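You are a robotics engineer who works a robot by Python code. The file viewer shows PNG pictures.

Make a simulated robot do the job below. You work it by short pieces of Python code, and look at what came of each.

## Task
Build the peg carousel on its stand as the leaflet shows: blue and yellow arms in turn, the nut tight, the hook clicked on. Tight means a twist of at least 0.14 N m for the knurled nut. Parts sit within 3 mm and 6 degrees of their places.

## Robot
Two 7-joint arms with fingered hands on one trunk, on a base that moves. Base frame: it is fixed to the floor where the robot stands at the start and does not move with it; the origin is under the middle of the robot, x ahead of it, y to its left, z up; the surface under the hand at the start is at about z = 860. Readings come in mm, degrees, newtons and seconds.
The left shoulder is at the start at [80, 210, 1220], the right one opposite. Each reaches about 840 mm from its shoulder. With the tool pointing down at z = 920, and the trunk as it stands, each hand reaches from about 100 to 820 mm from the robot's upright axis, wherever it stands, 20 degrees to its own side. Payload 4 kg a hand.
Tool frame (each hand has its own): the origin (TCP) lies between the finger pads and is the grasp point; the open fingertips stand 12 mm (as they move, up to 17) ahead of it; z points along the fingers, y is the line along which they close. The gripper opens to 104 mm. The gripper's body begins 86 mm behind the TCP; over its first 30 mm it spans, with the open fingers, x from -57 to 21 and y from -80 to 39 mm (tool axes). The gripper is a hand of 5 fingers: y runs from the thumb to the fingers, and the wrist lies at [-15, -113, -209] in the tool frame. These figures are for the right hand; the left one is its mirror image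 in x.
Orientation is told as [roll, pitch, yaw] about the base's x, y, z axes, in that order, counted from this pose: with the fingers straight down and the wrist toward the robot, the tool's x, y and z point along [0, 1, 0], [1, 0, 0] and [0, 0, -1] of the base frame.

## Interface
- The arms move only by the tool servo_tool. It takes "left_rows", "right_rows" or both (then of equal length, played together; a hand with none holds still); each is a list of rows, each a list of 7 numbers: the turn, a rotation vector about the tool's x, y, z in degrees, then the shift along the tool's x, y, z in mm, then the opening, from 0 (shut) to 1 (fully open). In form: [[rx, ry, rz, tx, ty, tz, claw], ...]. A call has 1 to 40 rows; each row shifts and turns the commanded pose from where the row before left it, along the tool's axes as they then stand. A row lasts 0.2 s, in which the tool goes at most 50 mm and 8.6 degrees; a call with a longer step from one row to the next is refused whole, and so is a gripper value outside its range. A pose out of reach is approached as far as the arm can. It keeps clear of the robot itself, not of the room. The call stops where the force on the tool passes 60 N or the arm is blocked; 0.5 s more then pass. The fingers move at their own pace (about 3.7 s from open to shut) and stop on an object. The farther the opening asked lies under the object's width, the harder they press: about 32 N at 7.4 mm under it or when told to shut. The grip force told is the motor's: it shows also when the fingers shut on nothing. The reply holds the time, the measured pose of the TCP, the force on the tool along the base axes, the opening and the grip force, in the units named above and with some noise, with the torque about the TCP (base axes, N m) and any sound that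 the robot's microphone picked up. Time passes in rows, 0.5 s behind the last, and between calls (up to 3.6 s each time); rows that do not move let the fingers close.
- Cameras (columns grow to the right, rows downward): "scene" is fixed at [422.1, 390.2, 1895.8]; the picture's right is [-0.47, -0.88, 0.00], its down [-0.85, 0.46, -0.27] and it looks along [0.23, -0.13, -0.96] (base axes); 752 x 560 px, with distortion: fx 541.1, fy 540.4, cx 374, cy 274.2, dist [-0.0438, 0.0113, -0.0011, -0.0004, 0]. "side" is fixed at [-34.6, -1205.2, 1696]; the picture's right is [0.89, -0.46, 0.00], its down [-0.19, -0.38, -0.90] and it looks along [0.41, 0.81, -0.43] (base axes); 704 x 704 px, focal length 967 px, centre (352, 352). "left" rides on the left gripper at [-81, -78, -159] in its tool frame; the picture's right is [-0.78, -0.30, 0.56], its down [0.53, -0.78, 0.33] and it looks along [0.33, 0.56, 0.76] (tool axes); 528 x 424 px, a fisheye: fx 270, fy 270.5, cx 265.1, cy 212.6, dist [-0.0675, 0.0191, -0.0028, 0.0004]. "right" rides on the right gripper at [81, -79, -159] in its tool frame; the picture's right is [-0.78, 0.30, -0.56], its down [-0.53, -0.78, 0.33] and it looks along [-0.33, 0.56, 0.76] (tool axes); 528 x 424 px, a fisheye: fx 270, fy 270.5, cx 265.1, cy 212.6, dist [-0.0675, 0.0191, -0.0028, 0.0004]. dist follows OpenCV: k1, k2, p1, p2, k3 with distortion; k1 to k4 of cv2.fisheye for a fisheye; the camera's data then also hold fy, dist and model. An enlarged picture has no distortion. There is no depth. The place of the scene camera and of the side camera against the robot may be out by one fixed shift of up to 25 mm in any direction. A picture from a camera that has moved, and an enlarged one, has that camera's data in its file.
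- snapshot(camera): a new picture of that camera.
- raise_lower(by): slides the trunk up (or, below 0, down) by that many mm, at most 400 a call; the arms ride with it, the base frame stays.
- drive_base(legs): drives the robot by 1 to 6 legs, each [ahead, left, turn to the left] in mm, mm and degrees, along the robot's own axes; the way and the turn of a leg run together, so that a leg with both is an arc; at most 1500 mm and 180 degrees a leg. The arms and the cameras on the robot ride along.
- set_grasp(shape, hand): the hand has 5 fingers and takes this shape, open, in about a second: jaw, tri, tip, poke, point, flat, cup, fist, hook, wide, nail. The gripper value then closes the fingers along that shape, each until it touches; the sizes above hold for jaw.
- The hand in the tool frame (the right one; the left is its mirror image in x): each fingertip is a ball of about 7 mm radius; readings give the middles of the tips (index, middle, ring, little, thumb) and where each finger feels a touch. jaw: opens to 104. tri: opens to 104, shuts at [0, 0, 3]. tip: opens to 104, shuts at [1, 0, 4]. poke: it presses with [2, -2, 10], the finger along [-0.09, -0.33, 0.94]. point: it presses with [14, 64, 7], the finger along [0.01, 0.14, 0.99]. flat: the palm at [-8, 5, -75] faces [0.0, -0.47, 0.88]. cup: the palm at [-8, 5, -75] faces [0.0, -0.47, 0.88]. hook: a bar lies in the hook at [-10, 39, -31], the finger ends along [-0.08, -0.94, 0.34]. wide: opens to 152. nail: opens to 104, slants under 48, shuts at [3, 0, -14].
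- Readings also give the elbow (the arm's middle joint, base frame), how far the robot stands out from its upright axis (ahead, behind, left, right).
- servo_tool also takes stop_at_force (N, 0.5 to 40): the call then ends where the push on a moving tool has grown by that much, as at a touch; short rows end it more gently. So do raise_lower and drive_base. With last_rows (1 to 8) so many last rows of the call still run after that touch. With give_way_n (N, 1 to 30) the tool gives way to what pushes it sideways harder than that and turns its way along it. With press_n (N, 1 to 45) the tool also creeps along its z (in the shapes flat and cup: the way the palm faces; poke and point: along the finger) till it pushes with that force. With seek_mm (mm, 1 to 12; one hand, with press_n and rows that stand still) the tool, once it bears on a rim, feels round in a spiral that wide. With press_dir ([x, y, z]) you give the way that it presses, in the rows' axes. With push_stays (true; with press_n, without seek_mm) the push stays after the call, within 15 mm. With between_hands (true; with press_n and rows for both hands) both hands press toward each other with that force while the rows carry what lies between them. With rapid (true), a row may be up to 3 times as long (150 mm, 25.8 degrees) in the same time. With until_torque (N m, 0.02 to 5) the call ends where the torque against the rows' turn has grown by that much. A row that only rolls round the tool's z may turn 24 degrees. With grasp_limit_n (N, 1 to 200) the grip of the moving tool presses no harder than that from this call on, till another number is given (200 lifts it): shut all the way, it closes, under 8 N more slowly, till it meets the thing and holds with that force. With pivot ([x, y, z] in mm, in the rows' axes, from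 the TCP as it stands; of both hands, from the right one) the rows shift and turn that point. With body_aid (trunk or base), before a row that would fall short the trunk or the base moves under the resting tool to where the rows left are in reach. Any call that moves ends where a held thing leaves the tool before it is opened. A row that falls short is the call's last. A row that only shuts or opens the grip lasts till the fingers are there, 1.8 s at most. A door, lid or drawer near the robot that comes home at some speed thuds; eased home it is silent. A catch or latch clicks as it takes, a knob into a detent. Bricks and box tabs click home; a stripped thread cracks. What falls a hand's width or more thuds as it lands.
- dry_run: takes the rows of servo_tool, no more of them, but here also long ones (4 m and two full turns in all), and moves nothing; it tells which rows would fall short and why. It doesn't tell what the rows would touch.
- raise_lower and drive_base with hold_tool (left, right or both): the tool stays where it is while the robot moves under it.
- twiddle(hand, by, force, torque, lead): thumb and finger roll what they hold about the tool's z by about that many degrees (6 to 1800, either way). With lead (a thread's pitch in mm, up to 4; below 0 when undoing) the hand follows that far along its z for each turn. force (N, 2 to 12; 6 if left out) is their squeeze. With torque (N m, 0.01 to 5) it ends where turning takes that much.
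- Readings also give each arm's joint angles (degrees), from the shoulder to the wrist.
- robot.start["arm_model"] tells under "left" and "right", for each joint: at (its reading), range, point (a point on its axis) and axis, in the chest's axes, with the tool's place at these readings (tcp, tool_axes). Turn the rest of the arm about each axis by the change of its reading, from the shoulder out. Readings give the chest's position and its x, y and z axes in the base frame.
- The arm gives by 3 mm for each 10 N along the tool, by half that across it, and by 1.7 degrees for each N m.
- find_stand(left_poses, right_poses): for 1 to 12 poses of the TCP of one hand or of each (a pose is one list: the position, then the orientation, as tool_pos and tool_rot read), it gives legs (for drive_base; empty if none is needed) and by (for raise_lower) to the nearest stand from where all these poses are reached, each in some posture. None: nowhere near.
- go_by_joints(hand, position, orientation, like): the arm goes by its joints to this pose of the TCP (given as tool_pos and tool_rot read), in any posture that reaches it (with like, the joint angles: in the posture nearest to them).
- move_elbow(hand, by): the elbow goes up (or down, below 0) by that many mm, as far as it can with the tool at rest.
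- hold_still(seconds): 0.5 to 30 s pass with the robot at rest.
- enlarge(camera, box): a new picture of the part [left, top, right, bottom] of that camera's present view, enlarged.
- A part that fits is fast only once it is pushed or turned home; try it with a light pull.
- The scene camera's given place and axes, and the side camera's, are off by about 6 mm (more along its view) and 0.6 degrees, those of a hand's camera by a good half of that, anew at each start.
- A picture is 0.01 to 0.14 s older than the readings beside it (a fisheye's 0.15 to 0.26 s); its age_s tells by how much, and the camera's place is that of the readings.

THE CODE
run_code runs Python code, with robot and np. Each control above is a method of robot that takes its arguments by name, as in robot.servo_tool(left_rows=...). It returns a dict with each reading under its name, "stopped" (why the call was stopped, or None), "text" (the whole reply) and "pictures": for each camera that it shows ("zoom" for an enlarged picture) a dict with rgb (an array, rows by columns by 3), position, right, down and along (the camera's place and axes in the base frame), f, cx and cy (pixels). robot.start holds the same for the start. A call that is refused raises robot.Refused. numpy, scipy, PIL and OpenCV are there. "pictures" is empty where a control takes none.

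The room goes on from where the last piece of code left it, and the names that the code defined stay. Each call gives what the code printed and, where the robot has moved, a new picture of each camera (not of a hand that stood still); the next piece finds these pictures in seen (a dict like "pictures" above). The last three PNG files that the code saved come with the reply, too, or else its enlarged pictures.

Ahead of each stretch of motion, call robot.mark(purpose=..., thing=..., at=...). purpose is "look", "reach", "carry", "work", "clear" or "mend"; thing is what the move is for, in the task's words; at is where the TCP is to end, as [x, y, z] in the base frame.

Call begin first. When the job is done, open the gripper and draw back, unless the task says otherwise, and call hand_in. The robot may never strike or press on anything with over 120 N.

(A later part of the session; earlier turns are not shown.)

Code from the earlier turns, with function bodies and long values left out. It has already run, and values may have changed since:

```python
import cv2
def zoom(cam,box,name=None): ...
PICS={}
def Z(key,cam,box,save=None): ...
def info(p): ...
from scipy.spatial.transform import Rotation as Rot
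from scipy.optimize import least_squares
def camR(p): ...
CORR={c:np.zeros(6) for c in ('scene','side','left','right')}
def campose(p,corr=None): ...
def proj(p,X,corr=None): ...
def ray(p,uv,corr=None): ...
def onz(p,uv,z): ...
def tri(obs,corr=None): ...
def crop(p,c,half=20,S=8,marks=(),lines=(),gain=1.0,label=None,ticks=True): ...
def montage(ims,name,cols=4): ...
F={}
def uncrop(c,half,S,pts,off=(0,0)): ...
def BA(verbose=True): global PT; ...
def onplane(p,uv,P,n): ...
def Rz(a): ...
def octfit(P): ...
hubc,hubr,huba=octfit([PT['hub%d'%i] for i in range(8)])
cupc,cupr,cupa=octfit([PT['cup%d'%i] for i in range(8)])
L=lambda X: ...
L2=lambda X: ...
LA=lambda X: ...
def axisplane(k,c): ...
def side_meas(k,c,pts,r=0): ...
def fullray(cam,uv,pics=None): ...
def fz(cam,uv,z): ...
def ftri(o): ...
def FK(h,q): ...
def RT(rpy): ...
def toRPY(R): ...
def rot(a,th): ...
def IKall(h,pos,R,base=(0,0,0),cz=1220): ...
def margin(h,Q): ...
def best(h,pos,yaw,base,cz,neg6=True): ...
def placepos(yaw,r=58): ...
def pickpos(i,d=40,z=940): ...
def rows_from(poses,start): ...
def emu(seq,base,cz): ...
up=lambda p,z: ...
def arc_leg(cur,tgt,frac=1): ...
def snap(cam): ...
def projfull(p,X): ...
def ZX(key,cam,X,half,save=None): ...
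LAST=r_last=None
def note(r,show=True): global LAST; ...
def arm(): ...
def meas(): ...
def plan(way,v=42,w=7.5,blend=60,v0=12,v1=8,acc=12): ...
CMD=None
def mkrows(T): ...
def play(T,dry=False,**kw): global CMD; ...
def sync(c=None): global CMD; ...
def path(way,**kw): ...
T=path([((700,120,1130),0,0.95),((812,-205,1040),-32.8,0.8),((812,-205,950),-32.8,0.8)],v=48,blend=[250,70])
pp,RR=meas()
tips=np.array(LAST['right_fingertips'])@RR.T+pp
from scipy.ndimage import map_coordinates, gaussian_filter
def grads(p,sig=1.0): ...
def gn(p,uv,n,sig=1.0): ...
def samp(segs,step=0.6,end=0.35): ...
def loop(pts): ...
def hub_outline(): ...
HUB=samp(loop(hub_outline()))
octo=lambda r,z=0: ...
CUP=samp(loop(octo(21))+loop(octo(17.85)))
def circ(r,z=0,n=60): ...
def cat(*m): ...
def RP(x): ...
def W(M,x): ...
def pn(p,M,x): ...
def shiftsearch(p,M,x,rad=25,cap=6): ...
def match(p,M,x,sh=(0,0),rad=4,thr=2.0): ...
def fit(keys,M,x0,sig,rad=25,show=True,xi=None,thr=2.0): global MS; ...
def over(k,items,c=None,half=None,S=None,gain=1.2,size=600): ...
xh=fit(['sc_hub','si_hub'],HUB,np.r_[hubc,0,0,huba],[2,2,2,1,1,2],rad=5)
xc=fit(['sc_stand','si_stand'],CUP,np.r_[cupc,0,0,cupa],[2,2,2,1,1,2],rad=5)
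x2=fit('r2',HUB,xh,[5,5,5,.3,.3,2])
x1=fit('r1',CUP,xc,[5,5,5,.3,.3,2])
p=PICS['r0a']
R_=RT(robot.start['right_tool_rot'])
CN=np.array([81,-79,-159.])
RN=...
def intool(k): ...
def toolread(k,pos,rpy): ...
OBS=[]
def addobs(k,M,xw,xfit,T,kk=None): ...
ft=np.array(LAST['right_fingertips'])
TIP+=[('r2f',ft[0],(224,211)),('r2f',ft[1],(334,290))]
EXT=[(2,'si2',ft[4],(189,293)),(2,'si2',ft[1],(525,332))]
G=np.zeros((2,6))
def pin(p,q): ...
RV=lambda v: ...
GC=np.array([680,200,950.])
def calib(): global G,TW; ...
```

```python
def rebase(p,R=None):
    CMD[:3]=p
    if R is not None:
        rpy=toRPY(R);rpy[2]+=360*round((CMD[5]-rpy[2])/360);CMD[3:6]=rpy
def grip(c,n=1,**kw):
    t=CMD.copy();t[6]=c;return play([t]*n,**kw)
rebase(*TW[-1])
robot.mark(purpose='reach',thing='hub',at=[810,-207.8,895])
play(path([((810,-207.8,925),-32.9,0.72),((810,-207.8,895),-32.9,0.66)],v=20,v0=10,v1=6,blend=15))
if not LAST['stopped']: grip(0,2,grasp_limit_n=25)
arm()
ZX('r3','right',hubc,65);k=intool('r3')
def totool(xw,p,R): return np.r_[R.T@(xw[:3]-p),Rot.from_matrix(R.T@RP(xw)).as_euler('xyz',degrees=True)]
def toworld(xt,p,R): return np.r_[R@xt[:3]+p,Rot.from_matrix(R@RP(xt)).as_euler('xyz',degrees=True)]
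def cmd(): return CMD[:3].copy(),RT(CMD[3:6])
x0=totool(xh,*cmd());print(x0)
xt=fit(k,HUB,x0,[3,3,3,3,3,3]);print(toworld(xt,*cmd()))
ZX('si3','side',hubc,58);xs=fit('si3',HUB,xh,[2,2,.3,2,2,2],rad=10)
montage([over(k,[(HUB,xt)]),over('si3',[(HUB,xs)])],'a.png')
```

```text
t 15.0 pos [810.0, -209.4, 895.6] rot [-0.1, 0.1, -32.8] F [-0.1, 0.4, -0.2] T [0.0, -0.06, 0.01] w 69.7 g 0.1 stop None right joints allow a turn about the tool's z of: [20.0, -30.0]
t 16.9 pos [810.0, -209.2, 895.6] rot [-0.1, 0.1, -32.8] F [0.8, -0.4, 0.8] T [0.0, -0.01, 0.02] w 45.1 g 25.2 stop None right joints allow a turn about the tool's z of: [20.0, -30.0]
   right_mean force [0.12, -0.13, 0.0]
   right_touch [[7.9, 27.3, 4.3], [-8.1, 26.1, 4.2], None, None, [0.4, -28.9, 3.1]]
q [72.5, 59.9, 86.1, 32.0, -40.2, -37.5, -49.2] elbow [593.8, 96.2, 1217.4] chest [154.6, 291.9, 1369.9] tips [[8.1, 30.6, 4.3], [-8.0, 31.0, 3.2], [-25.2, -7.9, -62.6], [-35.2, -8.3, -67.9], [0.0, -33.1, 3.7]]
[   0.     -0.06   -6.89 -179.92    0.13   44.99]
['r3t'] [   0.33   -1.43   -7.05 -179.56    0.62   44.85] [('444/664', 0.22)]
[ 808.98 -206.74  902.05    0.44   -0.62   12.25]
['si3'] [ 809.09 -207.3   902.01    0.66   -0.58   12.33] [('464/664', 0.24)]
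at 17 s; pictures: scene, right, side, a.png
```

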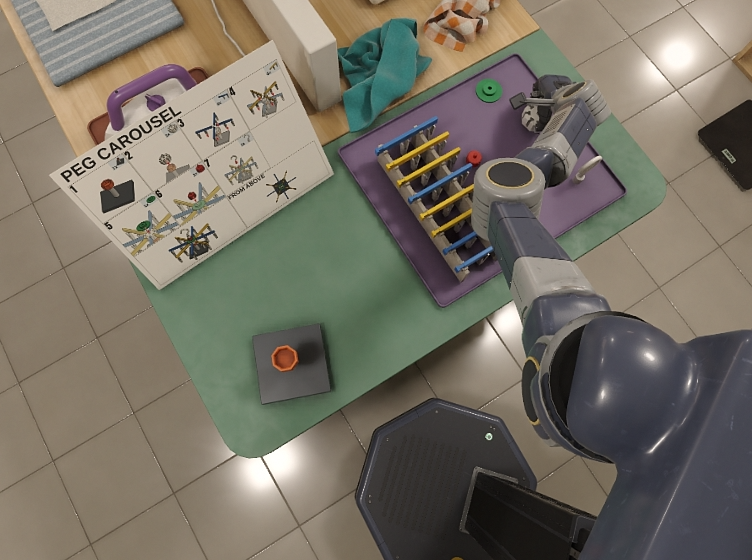

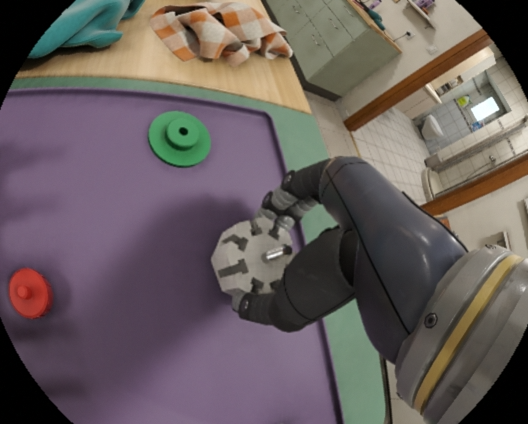

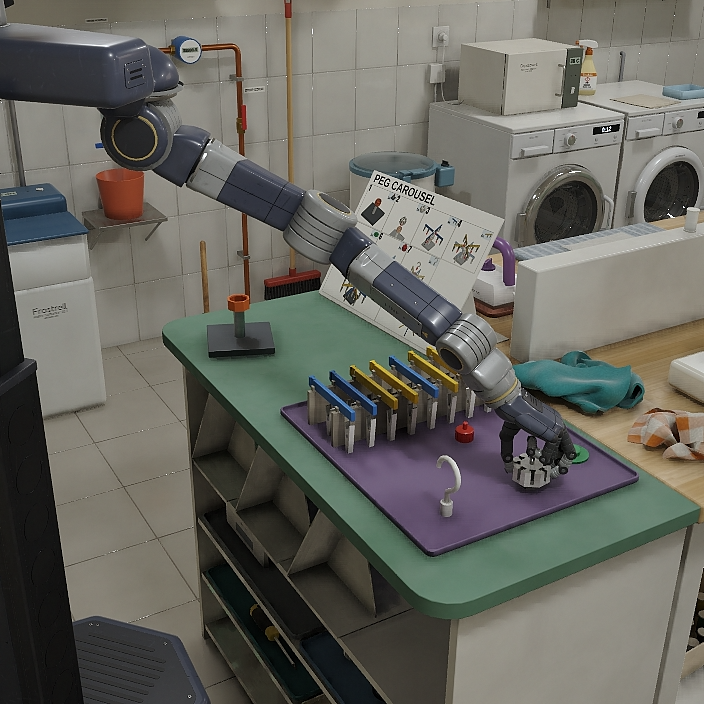

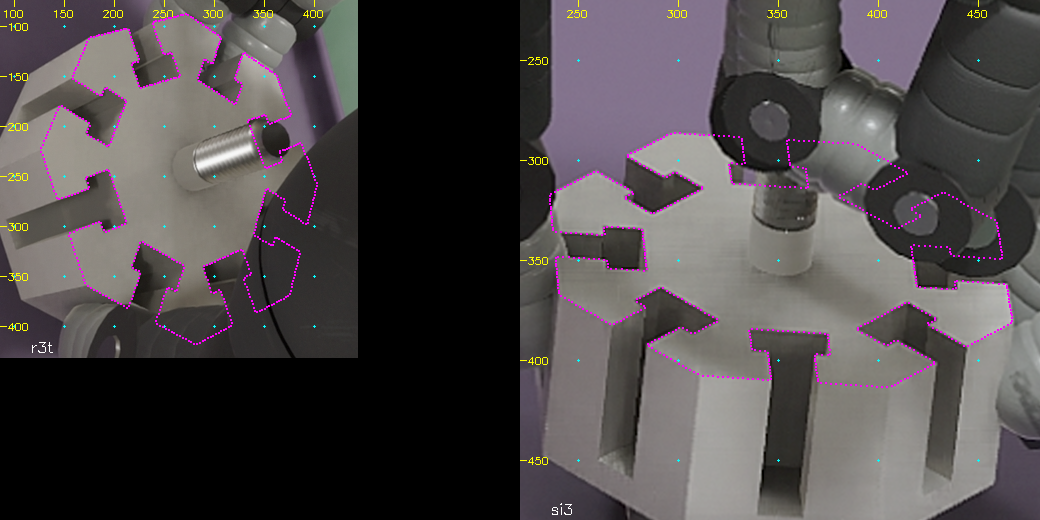

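```python
def tool_for(xw,xt,near):
    R=RP(xw)@RP(xt).T;rpy=toRPY(R);rpy[2]+=360*round((near-rpy[2])/360);return xw[:3]-R@xt[:3],rpy
SA=-17.85
tp,trpy=tool_for(np.r_[598.05,476.1,1003,0,0,SA+45],xt,0);print(tp,trpy)
robot.mark(purpose='carry',thing='hub',at=[float(tp[0]),float(tp[1]),976])
T=path([(up(CMD,1010),-32.9,0),(up(tp,1045),trpy,0),(tp,trpy,0)],v=46,blend=[80,45],v0=8,v1=6)
play(T);arm()
ZX('r4','right',np.r_[cupc[:2],1003],65);k=intool('r4')
xt=fit(k,HUB,xt,[3,3,3,3,3,3]);xw=toworld(xt,*cmd());print(xw)
ZX('si4','side',np.r_[cupc[:2],985],58);xs=fit('si4',HUB,xw,[2,2,1,2,2,2],rad=20)
ZX('r4b','right',np.r_[cupc[:2],876],85)
montage([over('si4',[(HUB,xs),(CUP,xc)]),crop('r4b',(264,264),264,1,marks=proj(PICS['r4b'],[PT['st%d'%i] for i in (1,2,3,4)]))],'a.png')
```

```text
[599.27 475.26 995.95] [ -0.75   0.12 -18.  ]
t 21.6 pos [618.0, 406.2, 1042.8] rot [-1.1, -0.3, -19.3] F [1.1, -0.2, 0.0] T [0.0, -0.02, 0.02] w 11.5 g 0.0 stop stopped in row 18 (right hand): the held thing left the tool; the commanded pose is now the measured one right joints allow a turn about the tool's z of: [160.0, -110.0] heard: thud stopped in row 18 (right hand): the held thing left the tool; the commanded pose is now the measured one
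q [-76.4, 53.0, 94.8, 112.6, -73.3, -67.9, 31.4] elbow [214.1, 393.3, 1191.8] chest [151.9, 296.0, 1370.4] tips [[9.0, 14.9, 4.1], [-8.7, 12.5, 4.6], [-24.6, -6.9, -55.6], [-36.1, -8.0, -63.1], [-0.4, -10.9, 1.5]]
numpy/_core/fromnumeric.py:3860: RuntimeWarning: Mean of empty slice.
  return _methods._mean(a, axis=axis, dtype=dtype,
numpy/_core/_methods.py:144: RuntimeWarning: invalid value encountered in scalar divide
  ret = ret.dtype.type(ret / rcount)
['r4t'] [   0.33   -1.43   -7.05 -179.56    0.62   44.85] [('0/664', nan)]
[ 616.77  407.13 1049.84   -0.55   -0.05   25.85]
['si4'] [ 618.71  413.97 1054.17    0.22    1.26   25.86] [('183/664', 0.64)]
at 22 s; pictures: scene, right, side, a.png
```

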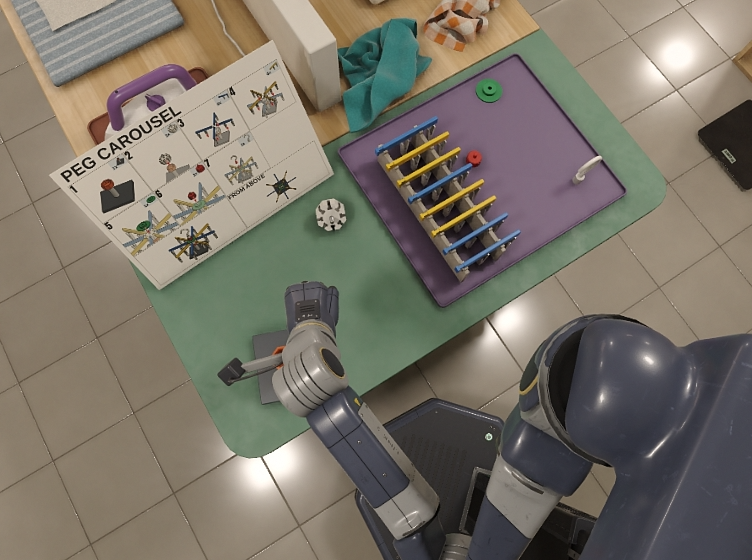

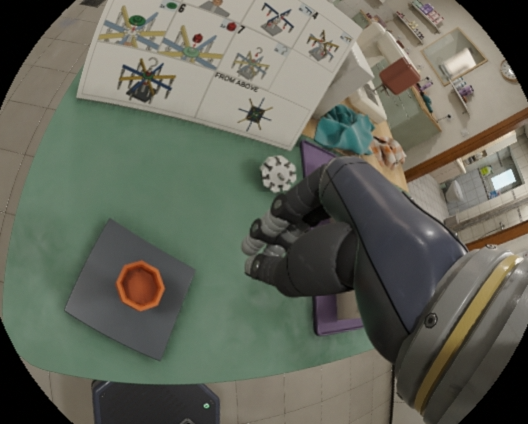

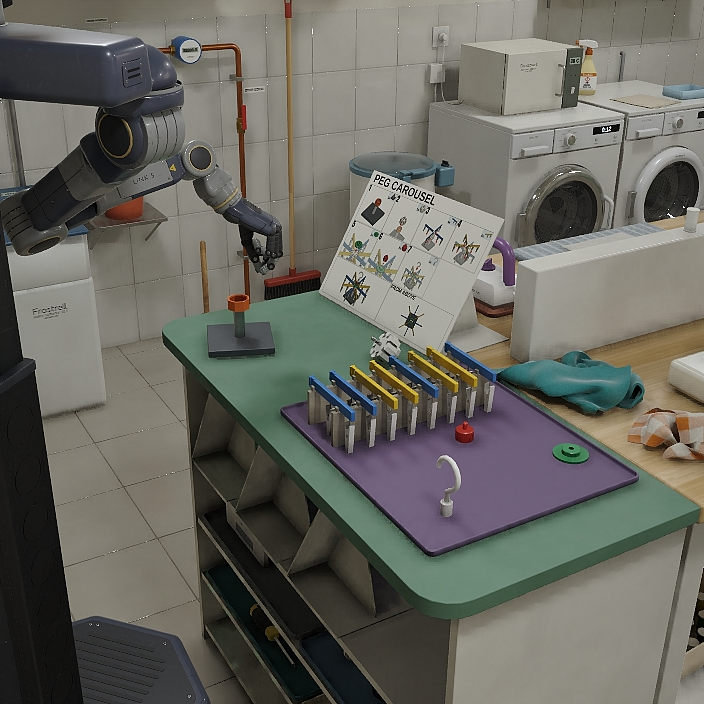

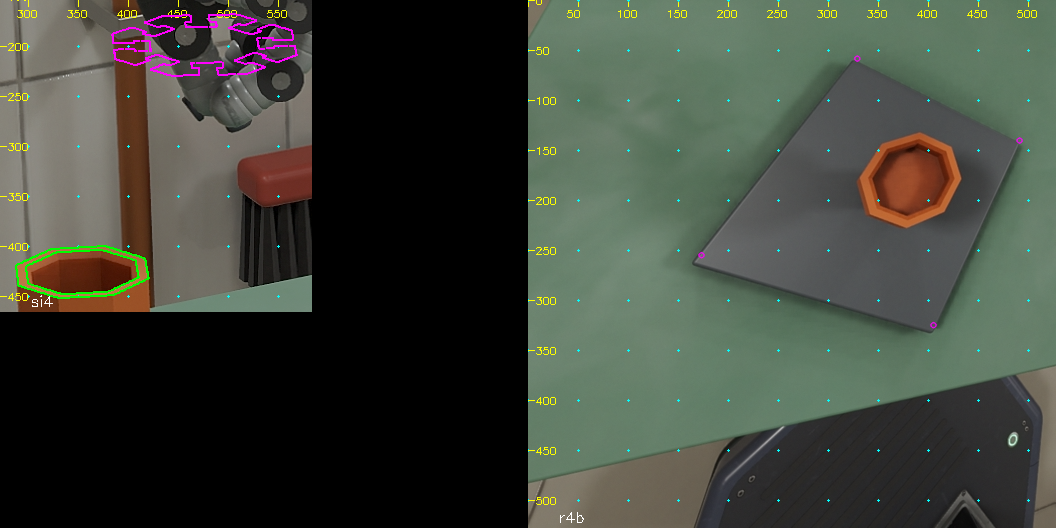

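```python
X=ftri([('scene',(330,213)),('side',(385,346))]);print(X)
ZX('sc5','scene',X,55);ZX('si5','side',X,55);ZX('r5','right',X,42)
montage([crop('sc5',(376,280),120,2),crop('si5',(352,352),120,2),crop('r5',(264,264),240,1)],'a.png')
montage([crop('si3',(352,330),280,1,gain=1.4),crop('r3',(264,264),264,1,gain=1.4),crop('si4',(480,200),140,2,gain=1.4)],'b.png')
print(LAST['text'])
```

```text
[821.43 275.85 893.12]
time: 21.6
left_tool_pos: [255.0, 788.7, 1339.6]
left_tool_rot: [-0.2, 0.2, 44.8]
left_contact_force: [-0.4, -0.2, -1.0]
left_torque: [-0.04, -0.02, -0.02]
left_grip_width: 103.7
left_finger_force: 0.1
left_shape: jaw
left_fingertips: [[-5.5, 56.7, 3.0], [11.2, 59.0, 3.7], [27.8, 59.7, 0.2], [43.6, 56.7, -18.8], [0.5, -59.1, 1.4]]
left_joint angles: [58.0, 83.7, -36.9, 111.8, 73.1, -115.5, 36.8]
left_elbow: [-16.1, 784.7, 1323.9]
right_tool_pos: [618.0, 406.2, 1042.8]
right_tool_rot: [-1.1, -0.3, -19.3]
right_contact_force: [1.1, -0.2, 0.0]
right_torque: [0.0, -0.02, 0.02]
right_grip_width: 11.5
right_finger_force: 0.0
right_shape: tri
right_fingertips: [[9.0, 14.9, 4.1], [-8.7, 12.5, 4.6], [-24.6, -6.9, -55.6], [-36.1, -8.0, -63.1], [-0.4, -10.9, 1.5]]
right_joint angles: [-76.4, 53.0, 94.8, 112.6, -73.3, -67.9, 31.4]
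right_elbow: [214.1, 393.3, 1191.8]
right joints allow a turn about the tool's z of: [160.0, -110.0]
trunk travel left (down, up): [-745.0, 95.0]
robot x, y, heading: [154.2, 290.0, 44.7]
stands out: [501.0, 270.0, 547.0, 301.0]
chest position: [151.9, 296.0, 1370.4]
chest axes: [[0.7101, 0.7041, -0.0021], [-0.7041, 0.7101, -0.002], [0.0001, 0.0029, 1.0]]
heard: thud
stopped in row 18 (right hand): the held thing left the tool; the commanded pose is now the measured one
at 22 s; pictures: a.png, b.png
```

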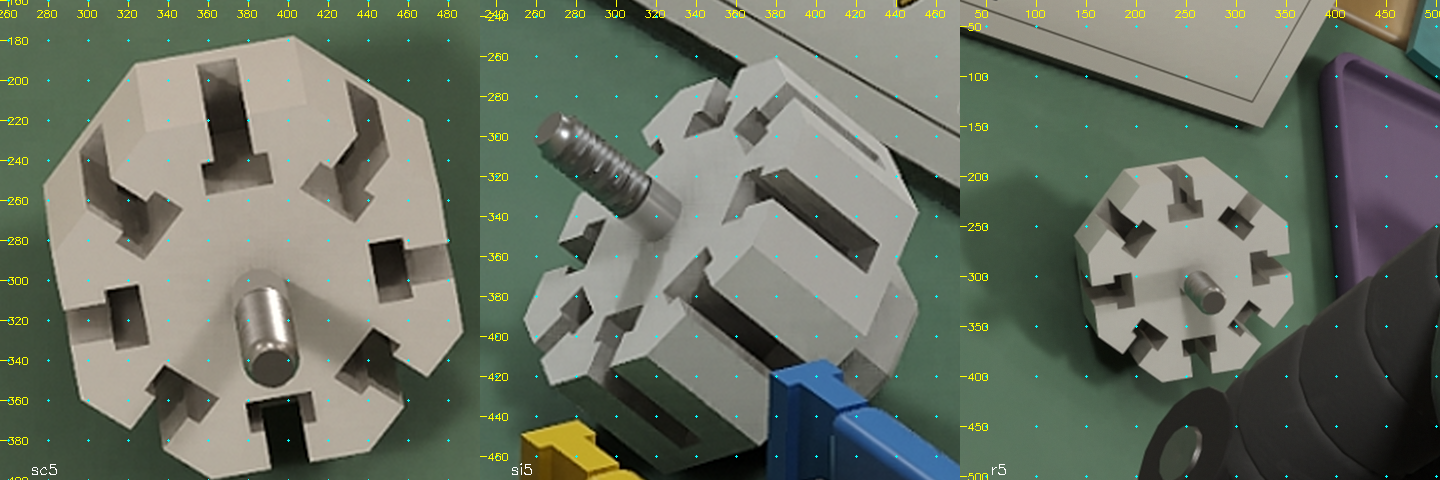

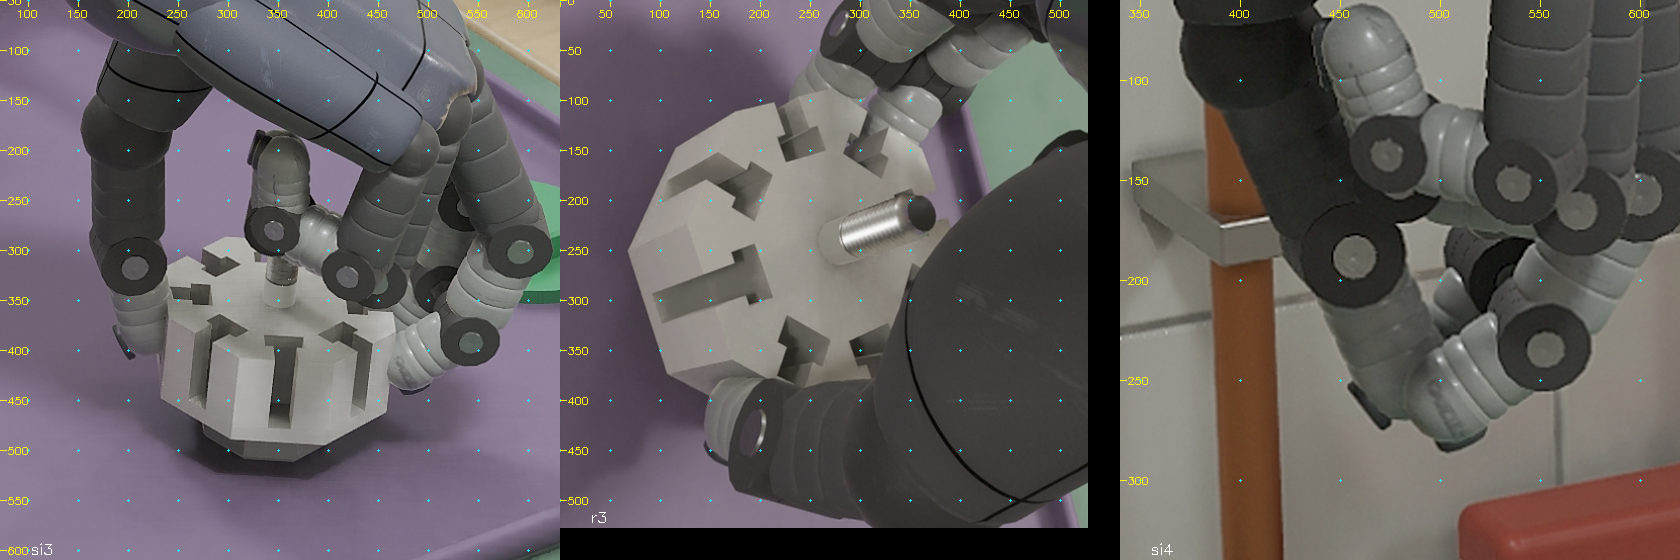

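```python
Xs,e=tri([('sc5',(392,344)),('si5',(268,297))]);Xb,e2=tri([('sc5',(386.5,307)),('si5',(322,341))]);print(Xs,e,Xb,e2)
ax=(Xs-Xb)/np.linalg.norm(Xs-Xb);az=np.degrees(np.arctan2(ax[1],ax[0]));ti=np.degrees(np.arccos(ax[2]));print(az,ti)
xh2=fit(['sc5','si5'],HUB,np.r_[Xb,0,ti,az],[2,2,2,5,5,5],rad=6)
k=intool('r5');x5=fit(k,HUB,totool(xh2,*cmd()),[3,3,3,.5,.5,.5]);print(toworld(x5,*cmd()))
Tr=toolread('r5',LAST['right_tool_pos'],LAST['right_tool_rot'])
addobs('r5',HUB,xh2,x5,Tr,k)
ZX('r5c','right',cupc,45);k=intool('r5c');x5c=fit(k,CUP,totool(xc,*cmd()),[3,3,3,.5,.5,.5]);print(toworld(x5c,*cmd()))
addobs('r5c',CUP,xc,x5c,Tr,k);o=OBS.pop();OBS[-1]['obs']+=o['obs']
calib();print(TW[-1][0],toRPY(TW[-1][1]),CMD)
montage([over('sc5',[(HUB,xh2)],size=500),over('si5',[(HUB,xh2)],size=500)],'a.png')
```

```text
[794.97 283.33 913.13] [0.16 0.16] [811.14 277.8  897.7 ] [0.15 0.15]
161.09805747723018 47.92324387094964
['sc5', 'si5'] [811.69 277.95 897.08  -0.21  47.42 162.07] [('608/664', 0.24), ('580/664', 0.25)]
['r5t'] [-54.96 221.37 147.16 178.06 -47.91 -90.28] [('621/664', 0.24)]
[808.55 278.26 897.89  -0.29  48.19 162.2 ]
['r5ct'] [  59.25  -44.32   83.43 -178.87   -0.42   88.46] [('416/416', 0.24)]
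[595.64 475.1  958.02   0.03   0.15 -17.77]
cost 37.4 HE [ 0.14 -0.04  0.22  0.61  3.    4.57] [0.09 0.09 0.08 0.41 0.38 0.43] 
G [ 0.02  0.06 -0.17  0.86  1.14 -0.52] [0.06 0.1  0.06 0.44 0.44 0.5 ]
[[ 0.02  0.03 -0.03 -0.07 -0.03  0.27]
 [ 0.03  0.01  0.01 -0.07  0.36 -0.26]
 [ 0.02  0.01 -0.01 -0.29  0.23 -0.27]
 [-0.05 -0.06  0.04  0.42 -0.53  0.25]]
[ 620.38  407.32 1043.37] [ -1.16  -0.19 -19.4 ] [ 618.   406.2 1042.8   -1.1   -0.3  -19.3    0. ]
at 22 s; pictures: a.png
```

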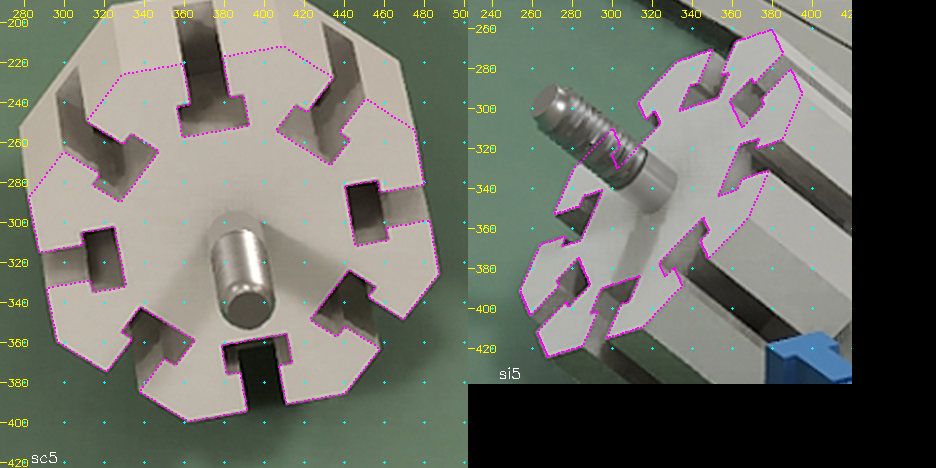

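```python
rebase(*TW[-1])
Rh=RP(xh2);Rg=np.c_[Rh[:,0],-Rh[:,1],-Rh[:,2]];grpy=toRPY(Rg);gp=xh2[:3]-Rh[:,2]*9.5;print(gp,grpy)
robot.mark(purpose='mend',thing='hub',at=[float(v) for v in gp])
T=path([(gp+Rh[:,2]*110,grpy,0.7),(gp+Rh[:,2]*45,grpy,0.72)],v=42,w=7,blend=50)
print(np.max([np.linalg.norm(r[:3]) for r in mkrows(T)]))
d=robot.dry_run(right_rows=mkrows(T))['text'];print(d[:60])
if d.startswith('every'):
    play(T);arm()
    ZX('r6','right',xh2[:3],65);k=intool('r6');x6=fit(k,HUB,totool(xh2,*cmd()),[3,3,3,1,1,1]);print(toworld(x6,*cmd()),xh2)
    addobs('r6',HUB,xh2,x6,toolread('r6',LAST['right_tool_pos'],LAST['right_tool_rot']),k);calib();print(TW[-1][0],toRPY(TW[-1][1]),CMD)
```

```text
[818.35 275.83 890.65] [-47.42  -0.14  72.23]
6.802340461580853
every row is in reach
right fingertips at the last pose, as 
t 27.1 pos [786.5, 284.0, 920.0] rot [-47.1, -0.5, 72.2] F [-0.5, -0.2, 0.5] T [0.0, 0.0, 0.01] w 76.4 g 0.0 stop None right joints allow a turn about the tool's z of: [40.0, -80.0]
q [-82.1, 7.1, 129.1, 90.5, 35.8, -40.2, -111.8] elbow [317.5, 229.0, 1076.6] chest [153.4, 294.3, 1370.4] tips [[8.8, 44.0, 4.4], [-7.5, 44.3, 4.1], [-24.6, -6.9, -55.6], [-37.0, -9.1, -61.5], [0.3, -44.9, 3.4]]
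['r6t'] [  1.82   0.74  33.85 180.06  -0.46  -0.35] [('614/664', 0.21)]
[809.58 279.41 896.86   0.23  47.88 162.6 ] [811.69 277.95 897.08  -0.21  47.42 162.07]
cost 40.8 HE [ 0.12 -0.08  0.2   0.78  3.01  4.73] [0.08 0.08 0.07 0.38 0.35 0.39] 
G [ 0.02  0.02 -0.18  1.07  1.22 -0.21] [0.05 0.09 0.05 0.39 0.35 0.44]
[[ 0.04  0.03 -0.   -0.27  0.42 -0.38]
 [ 0.02  0.01 -0.01 -0.35  0.27 -0.59]
 [-0.06 -0.06  0.04  0.25 -0.49  0.12]
 [-0.02  0.01  0.    0.44 -0.14  0.6 ]]
[788.88 284.36 921.37] [-47.14  -0.55  72.04] [786.78 285.88 921.1  -47.42  -0.14  72.23   0.72]
at 27 s; pictures: scene, right, side, 085_zoom.png
```

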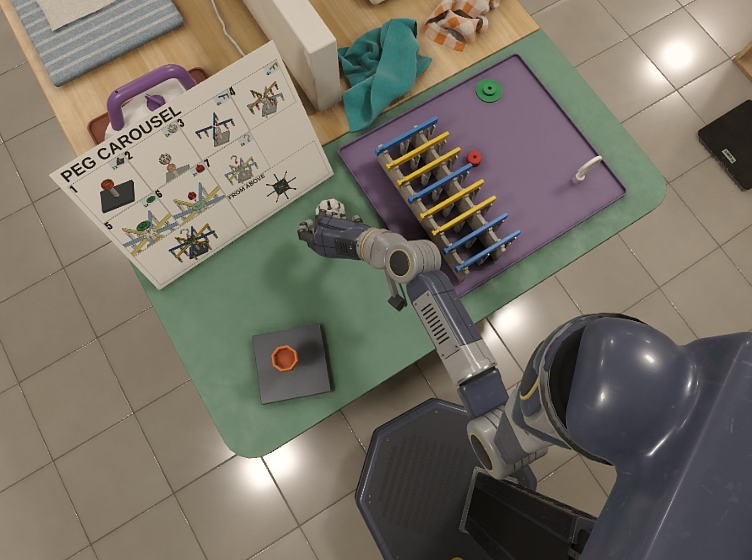

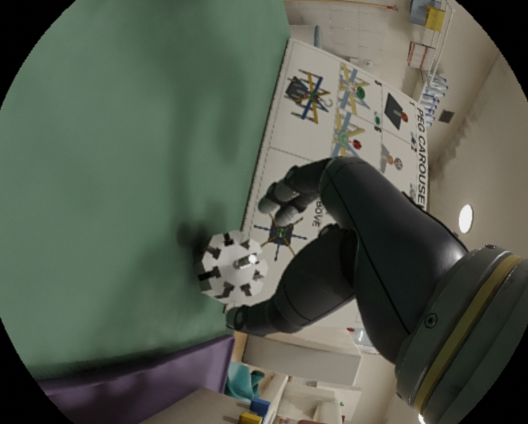

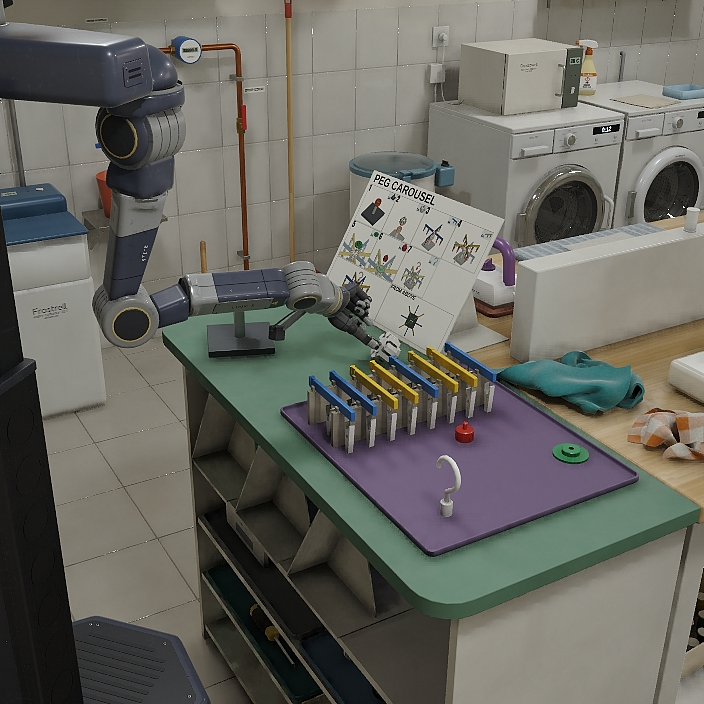

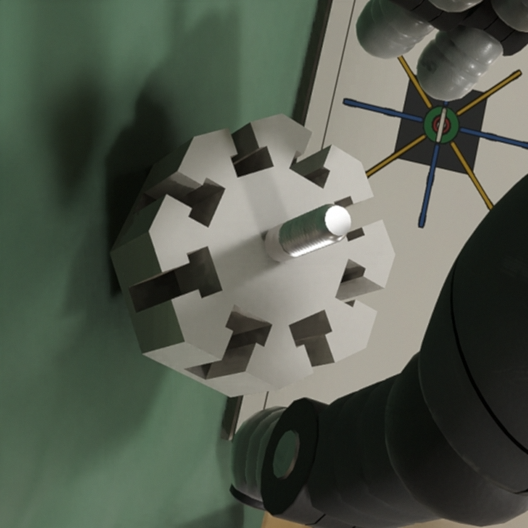

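```python
rebase(*TW[-1])
g2=gp+Rg[:,1]*0.6
play(path([(g2+Rh[:,2]*25,grpy,0.68),(g2,grpy,0.63)],v=16,v0=8,v1=5,blend=15))
def hubinhand(name,x0):
    ZX(name,'right',toworld(x0,*cmd())[:3],65);k=intool(name);return fit(k,HUB,x0,[3,3,3,4,4,4])
if not LAST['stopped']:
    grip(0,2,grasp_limit_n=12);arm()
    xt=hubinhand('r7',totool(xh2,*cmd()))
    play(path([(g2+[0,0,8],grpy,0)],v=5,v0=3,v1=3));arm()
    xt=hubinhand('r7',xt)
    note(robot.hold_still(seconds=2));arm()
    xt=hubinhand('r7',xt)
    montage([over('r7t',[(HUB,xt)],c=(264,264),half=264)],'a.png')
```

```text
t 28.3 pos [815.5, 275.7, 887.7] rot [-47.6, 0.1, 72.1] F [-0.1, 0.0, -0.7] T [0.01, -0.02, 0.0] w 68.1 g 0.1 stop None right joints allow a turn about the tool's z of: [30.0, -80.0]
t 30.2 pos [815.4, 275.7, 887.9] rot [-47.6, 0.1, 72.1] F [0.1, -0.3, 0.0] T [0.01, 0.01, 0.05] w 48.4 g 12.0 stop None right joints allow a turn about the tool's z of: [30.0, -80.0]
   right_mean force [0.04, -0.03, 0.16]
   right_touch [[8.2, 25.5, 3.9], [-9.2, 23.9, 3.9], None, None, [0.7, -32.2, 2.3]]
q [-83.7, -2.6, 123.6, 79.4, 41.3, -31.8, -109.0] elbow [344.9, 189.0, 1071.0] chest [153.5, 294.2, 1370.4] tips [[8.3, 29.1, 3.7], [-9.3, 28.6, 4.2], [-24.4, -7.1, -62.7], [-35.6, -7.5, -68.0], [0.3, -36.0, 2.7]]
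['r7t'] [ -0.68  -3.44 -10.85 180.09  -0.02   1.27] [('428/664', 0.21)]
t 31.1 pos [815.8, 274.9, 899.0] rot [-47.6, 0.0, 72.1] F [0.2, -0.2, -0.6] T [-0.01, 0.02, 0.02] w 48.7 g 11.5 stop None right joints allow a turn about the tool's z of: [30.0, -80.0]
   right_touch [[8.0, 23.7, 4.4], [-9.2, 24.1, 3.7], None, None, [0.6, -31.6, 2.4]]
q [-83.1, -2.2, 123.6, 81.3, 39.9, -33.5, -107.8] elbow [344.9, 188.8, 1068.7] chest [153.6, 294.2, 1370.4] tips [[8.3, 29.1, 3.7], [-9.3, 28.6, 4.2], [-24.2, -5.1, -65.0], [-37.1, -5.3, -70.6], [0.3, -36.0, 2.7]]
['r7t'] [ -0.67  -3.62 -10.72 179.93  -0.54   0.67] [('432/664', 0.22)]
t 33.1 pos [815.9, 275.0, 898.9] rot [-47.6, 0.0, 72.1] F [0.3, -0.4, -0.3] T [0.0, 0.02, 0.02] w 48.7 g 11.7 stop None
   right_mean force [0.0, 0.14, -0.56]
   right_touch [[8.4, 23.6, 4.0], [-8.9, 23.8, 4.2], None, None, [0.0, -31.9, 2.7]]
q [-83.1, -2.2, 123.6, 81.3, 39.9, -33.5, -107.8] elbow [344.9, 188.8, 1068.7] chest [153.6, 294.2, 1370.4] tips [[8.3, 29.1, 3.7], [-9.3, 28.6, 4.2], [-24.2, -5.1, -65.0], [-37.1, -5.3, -70.6], [0.3, -36.0, 2.7]]
['r7t'] [ -0.95  -3.66 -10.85 179.7    0.44   0.74] [('426/664', 0.24)]
at 33 s; pictures: scene, right, side, a.png
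```

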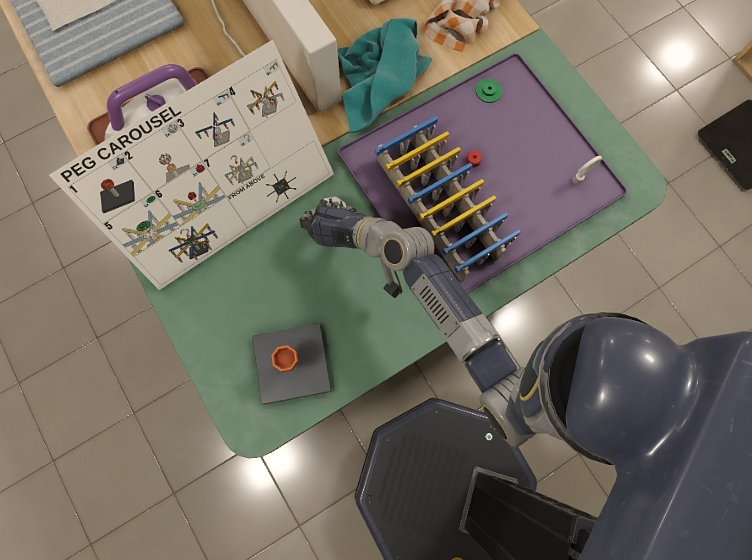

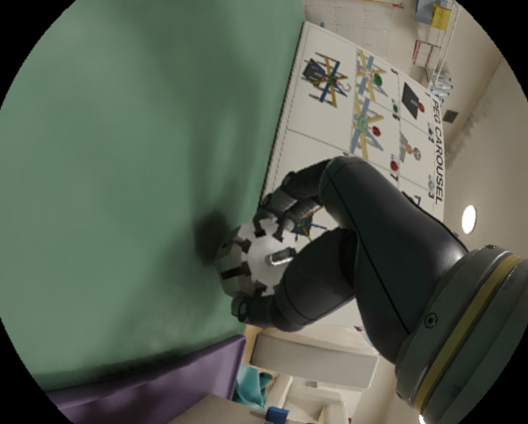

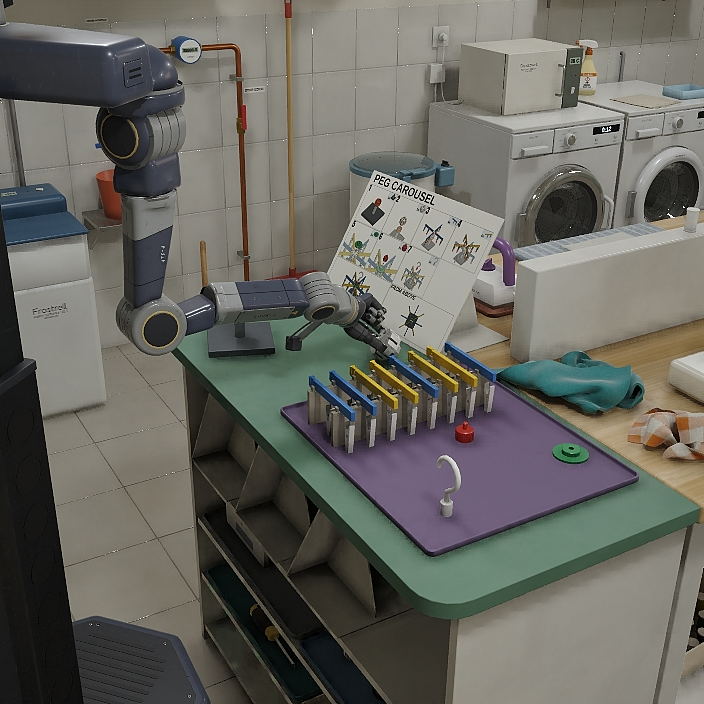

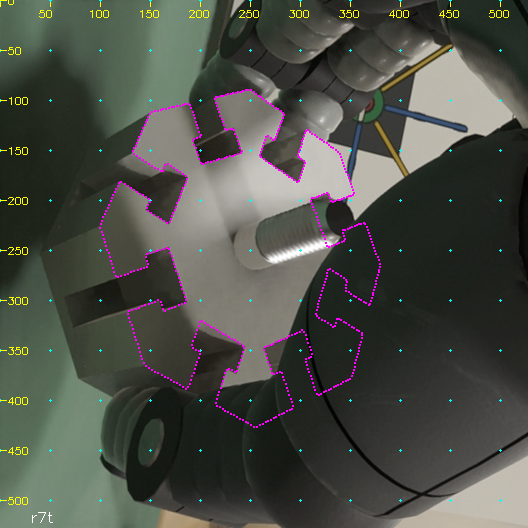

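```python
tp,trpy=tool_for(np.r_[598.05,476.1,1004,0,0,SA+135],xt,30);print(tp,trpy)
robot.mark(purpose='carry',thing='hub',at=[float(tp[0]),float(tp[1]),972])
play(path([(CMD[:3]+[-15,5,35],[-35,0,66],0),((700,375,975),[0,0,35],0)],v=28,w=6,blend=30,v0=8,v1=10));arm()
xt=hubinhand('r8',xt)
montage([over('r8t',[(HUB,xt)],c=(264,264),half=264)],'a.png')
```

```text
[600.83 478.55 993.13] [-0.43  0.31 27.89]
t 36.0 pos [694.7, 373.1, 974.0] rot [-0.1, 0.1, 35.2] F [-0.5, 0.9, -0.7] T [0.02, 0.04, 0.03] w 48.7 g 11.6 stop None right joints allow a turn about the tool's z of: [40.0, -80.0]
   right_touch [[7.8, 24.1, 3.5], [-8.2, 24.2, 3.4], None, None, [0.0, -31.5, 3.3]]
q [-90.3, -7.3, 109.6, 106.0, 12.1, -71.6, -7.6] elbow [365.7, 163.2, 1071.4] chest [153.4, 294.4, 1369.9] tips [[8.3, 29.1, 3.7], [-9.3, 28.6, 4.2], [-24.2, -5.1, -65.0], [-37.1, -5.3, -70.6], [-1.5, -35.7, 2.4]]
['r8t'] [ -1.09  -3.68 -10.84 179.72   0.73   0.58] [('453/664', 0.22)]
at 36 s; pictures: scene, right, side, a.png
```

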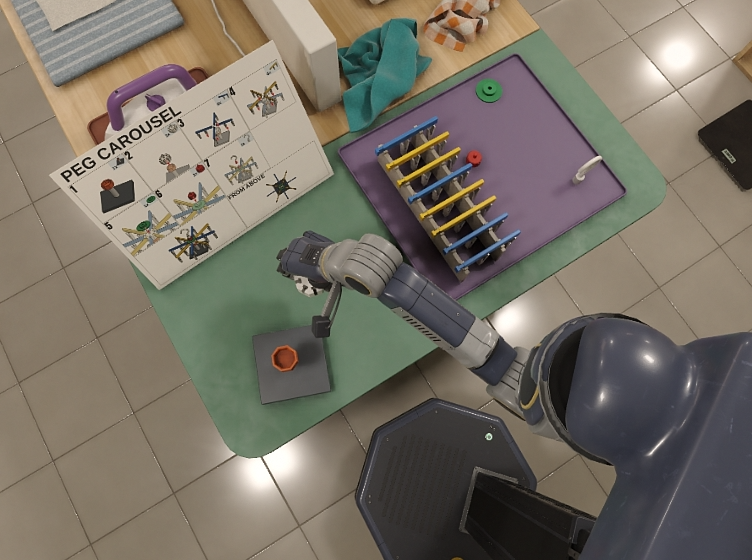

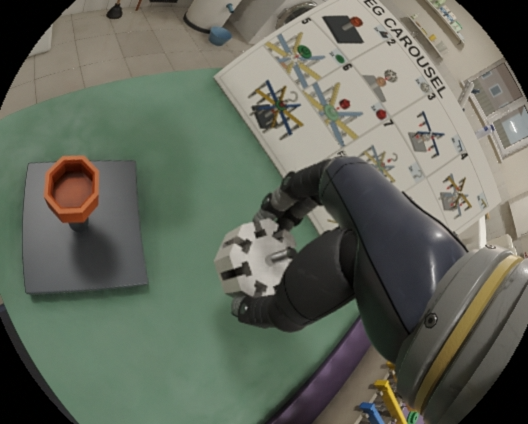

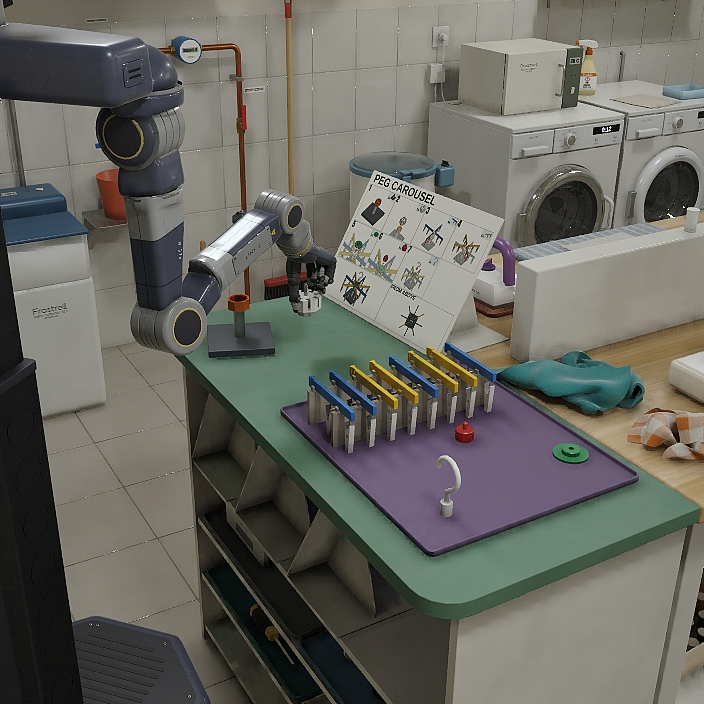

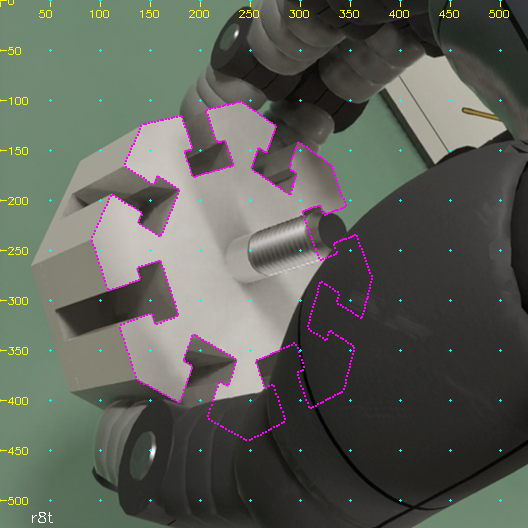

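```python
def locate(name,M,xw,half=45,cal=True):
    ZX(name,'right',xw[:3],half);k=intool(name);Tr=toolread(name,LAST['right_tool_pos'],LAST['right_tool_rot'])
    x=fit(k,M,totool(xw,*rd2w(Tr)),[2,2,2,.3,.3,.3]);addobs(name,M,xw,x,Tr,k);calib();print('TCP',TW[-1][0],toRPY(TW[-1][1]),'CMD',CMD)
def rd2w(T):
    Rg=RV(G[1,:3]);return Rg@(T[0]-GC)+GC+G[1,3:],Rg@T[1]
locate('r8c',CUP,xc)
ZX('si8','side',toworld(xt,*TW[-1])[:3],58);xs=fit('si8',HUB,toworld(xt,*TW[-1]),[1,1,1,1,1,1],rad=10);print(toworld(xt,*TW[-1]))
rebase(*TW[-1])
tp,trpy=tool_for(np.r_[598.05,476.1,1002,0,0,SA+135],xt,30);print(tp,trpy)
play(path([((650,425,1012),trpy,0),(up(tp,1015),trpy,0),(tp,trpy,0)],v=28,w=6,blend=[40,18],v0=10,v1=4,acc=8));arm()
xt=hubinhand('r9',xt);xw=toworld(xt,*cmd());print(xw, toworld(xt,*rd2w(toolread('r9',LAST['right_tool_pos'],LAST['right_tool_rot']))))
ZX('si9','side',np.r_[cupc[:2],985],58);ZX('sc9','scene',np.r_[cupc[:2],985],58)
montage([over('si9',[(HUB,xw),(CUP,xc)]),over('sc9',[(HUB,xw),(CUP,xc)])],'a.png')
```

```text
['r8ct'] [ 141.44  -23.94   15.15 -179.52   -0.05  143.06] [('416/416', 0.24)]
cost 51.4 HE [ 0.13 -0.1   0.15  0.92  3.08  4.7 ] [0.07 0.08 0.07 0.37 0.34 0.38] 
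G [ 0.03 -0.01 -0.19  1.41  1.26 -0.31] [0.05 0.09 0.05 0.36 0.32 0.41]
[[ 0.02  0.01 -0.03 -0.57  0.32 -0.58]
 [-0.07 -0.04  0.   -0.04 -0.44  0.14]
 [ 0.    0.01 -0.    0.12 -0.15  0.46]
 [-0.   -0.03  0.1   1.19 -0.11  0.13]]
TCP [698.97 374.39 973.59] [-0.1   0.04 35.08] CMD [700. 375. 975.   0.   0.  35.   0.]
['si8'] [696.62 371.67 985.65  -0.18  -0.78 124.44] [('445/664', 0.2)]
[696.58 371.4  984.43  -0.24  -0.63 124.51]
[600.81 478.63 991.13] [-0.73  0.29 27.73]
t 37.7 pos [624.5, 447.4, 1013.4] rot [-1.2, 0.3, 28.2] F [-0.4, 0.3, -0.2] T [0.01, 0.0, 0.01] w 48.7 g 11.4 stop None right hand out of reach, approached as far as the arm can: row 6 (row 6: joint 1 at its end (1 is at the shoulder); short by 23.0 mm and 0.0 degrees) right joints allow a turn about the tool's z of: [0.0, -70.0]
   right_touch [[7.9, 24.3, 3.3], [-9.0, 23.5, 4.2], None, None, [0.0, -31.7, 3.0]]
q [-106.2, -24.0, 89.6, 114.2, 0.8, -84.5, 39.5] elbow [453.5, 122.5, 1094.7] chest [153.8, 294.1, 1369.9] tips [[8.3, 29.1, 3.7], [-9.3, 28.6, 4.2], [-24.2, -5.1, -65.0], [-37.1, -5.3, -70.6], [-1.5, -35.7, 2.4]]
['r9t'] [ -1.18  -3.72 -10.92 179.79   0.83   0.51] [('307/664', 0.02)]
[ 598.05  476.01 1002.08    0.07   -0.09  117.21] [ 624.59  445.69 1024.36    0.06    0.32  117.44]
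at 38 s; pictures: scene, right, side, a.png
```

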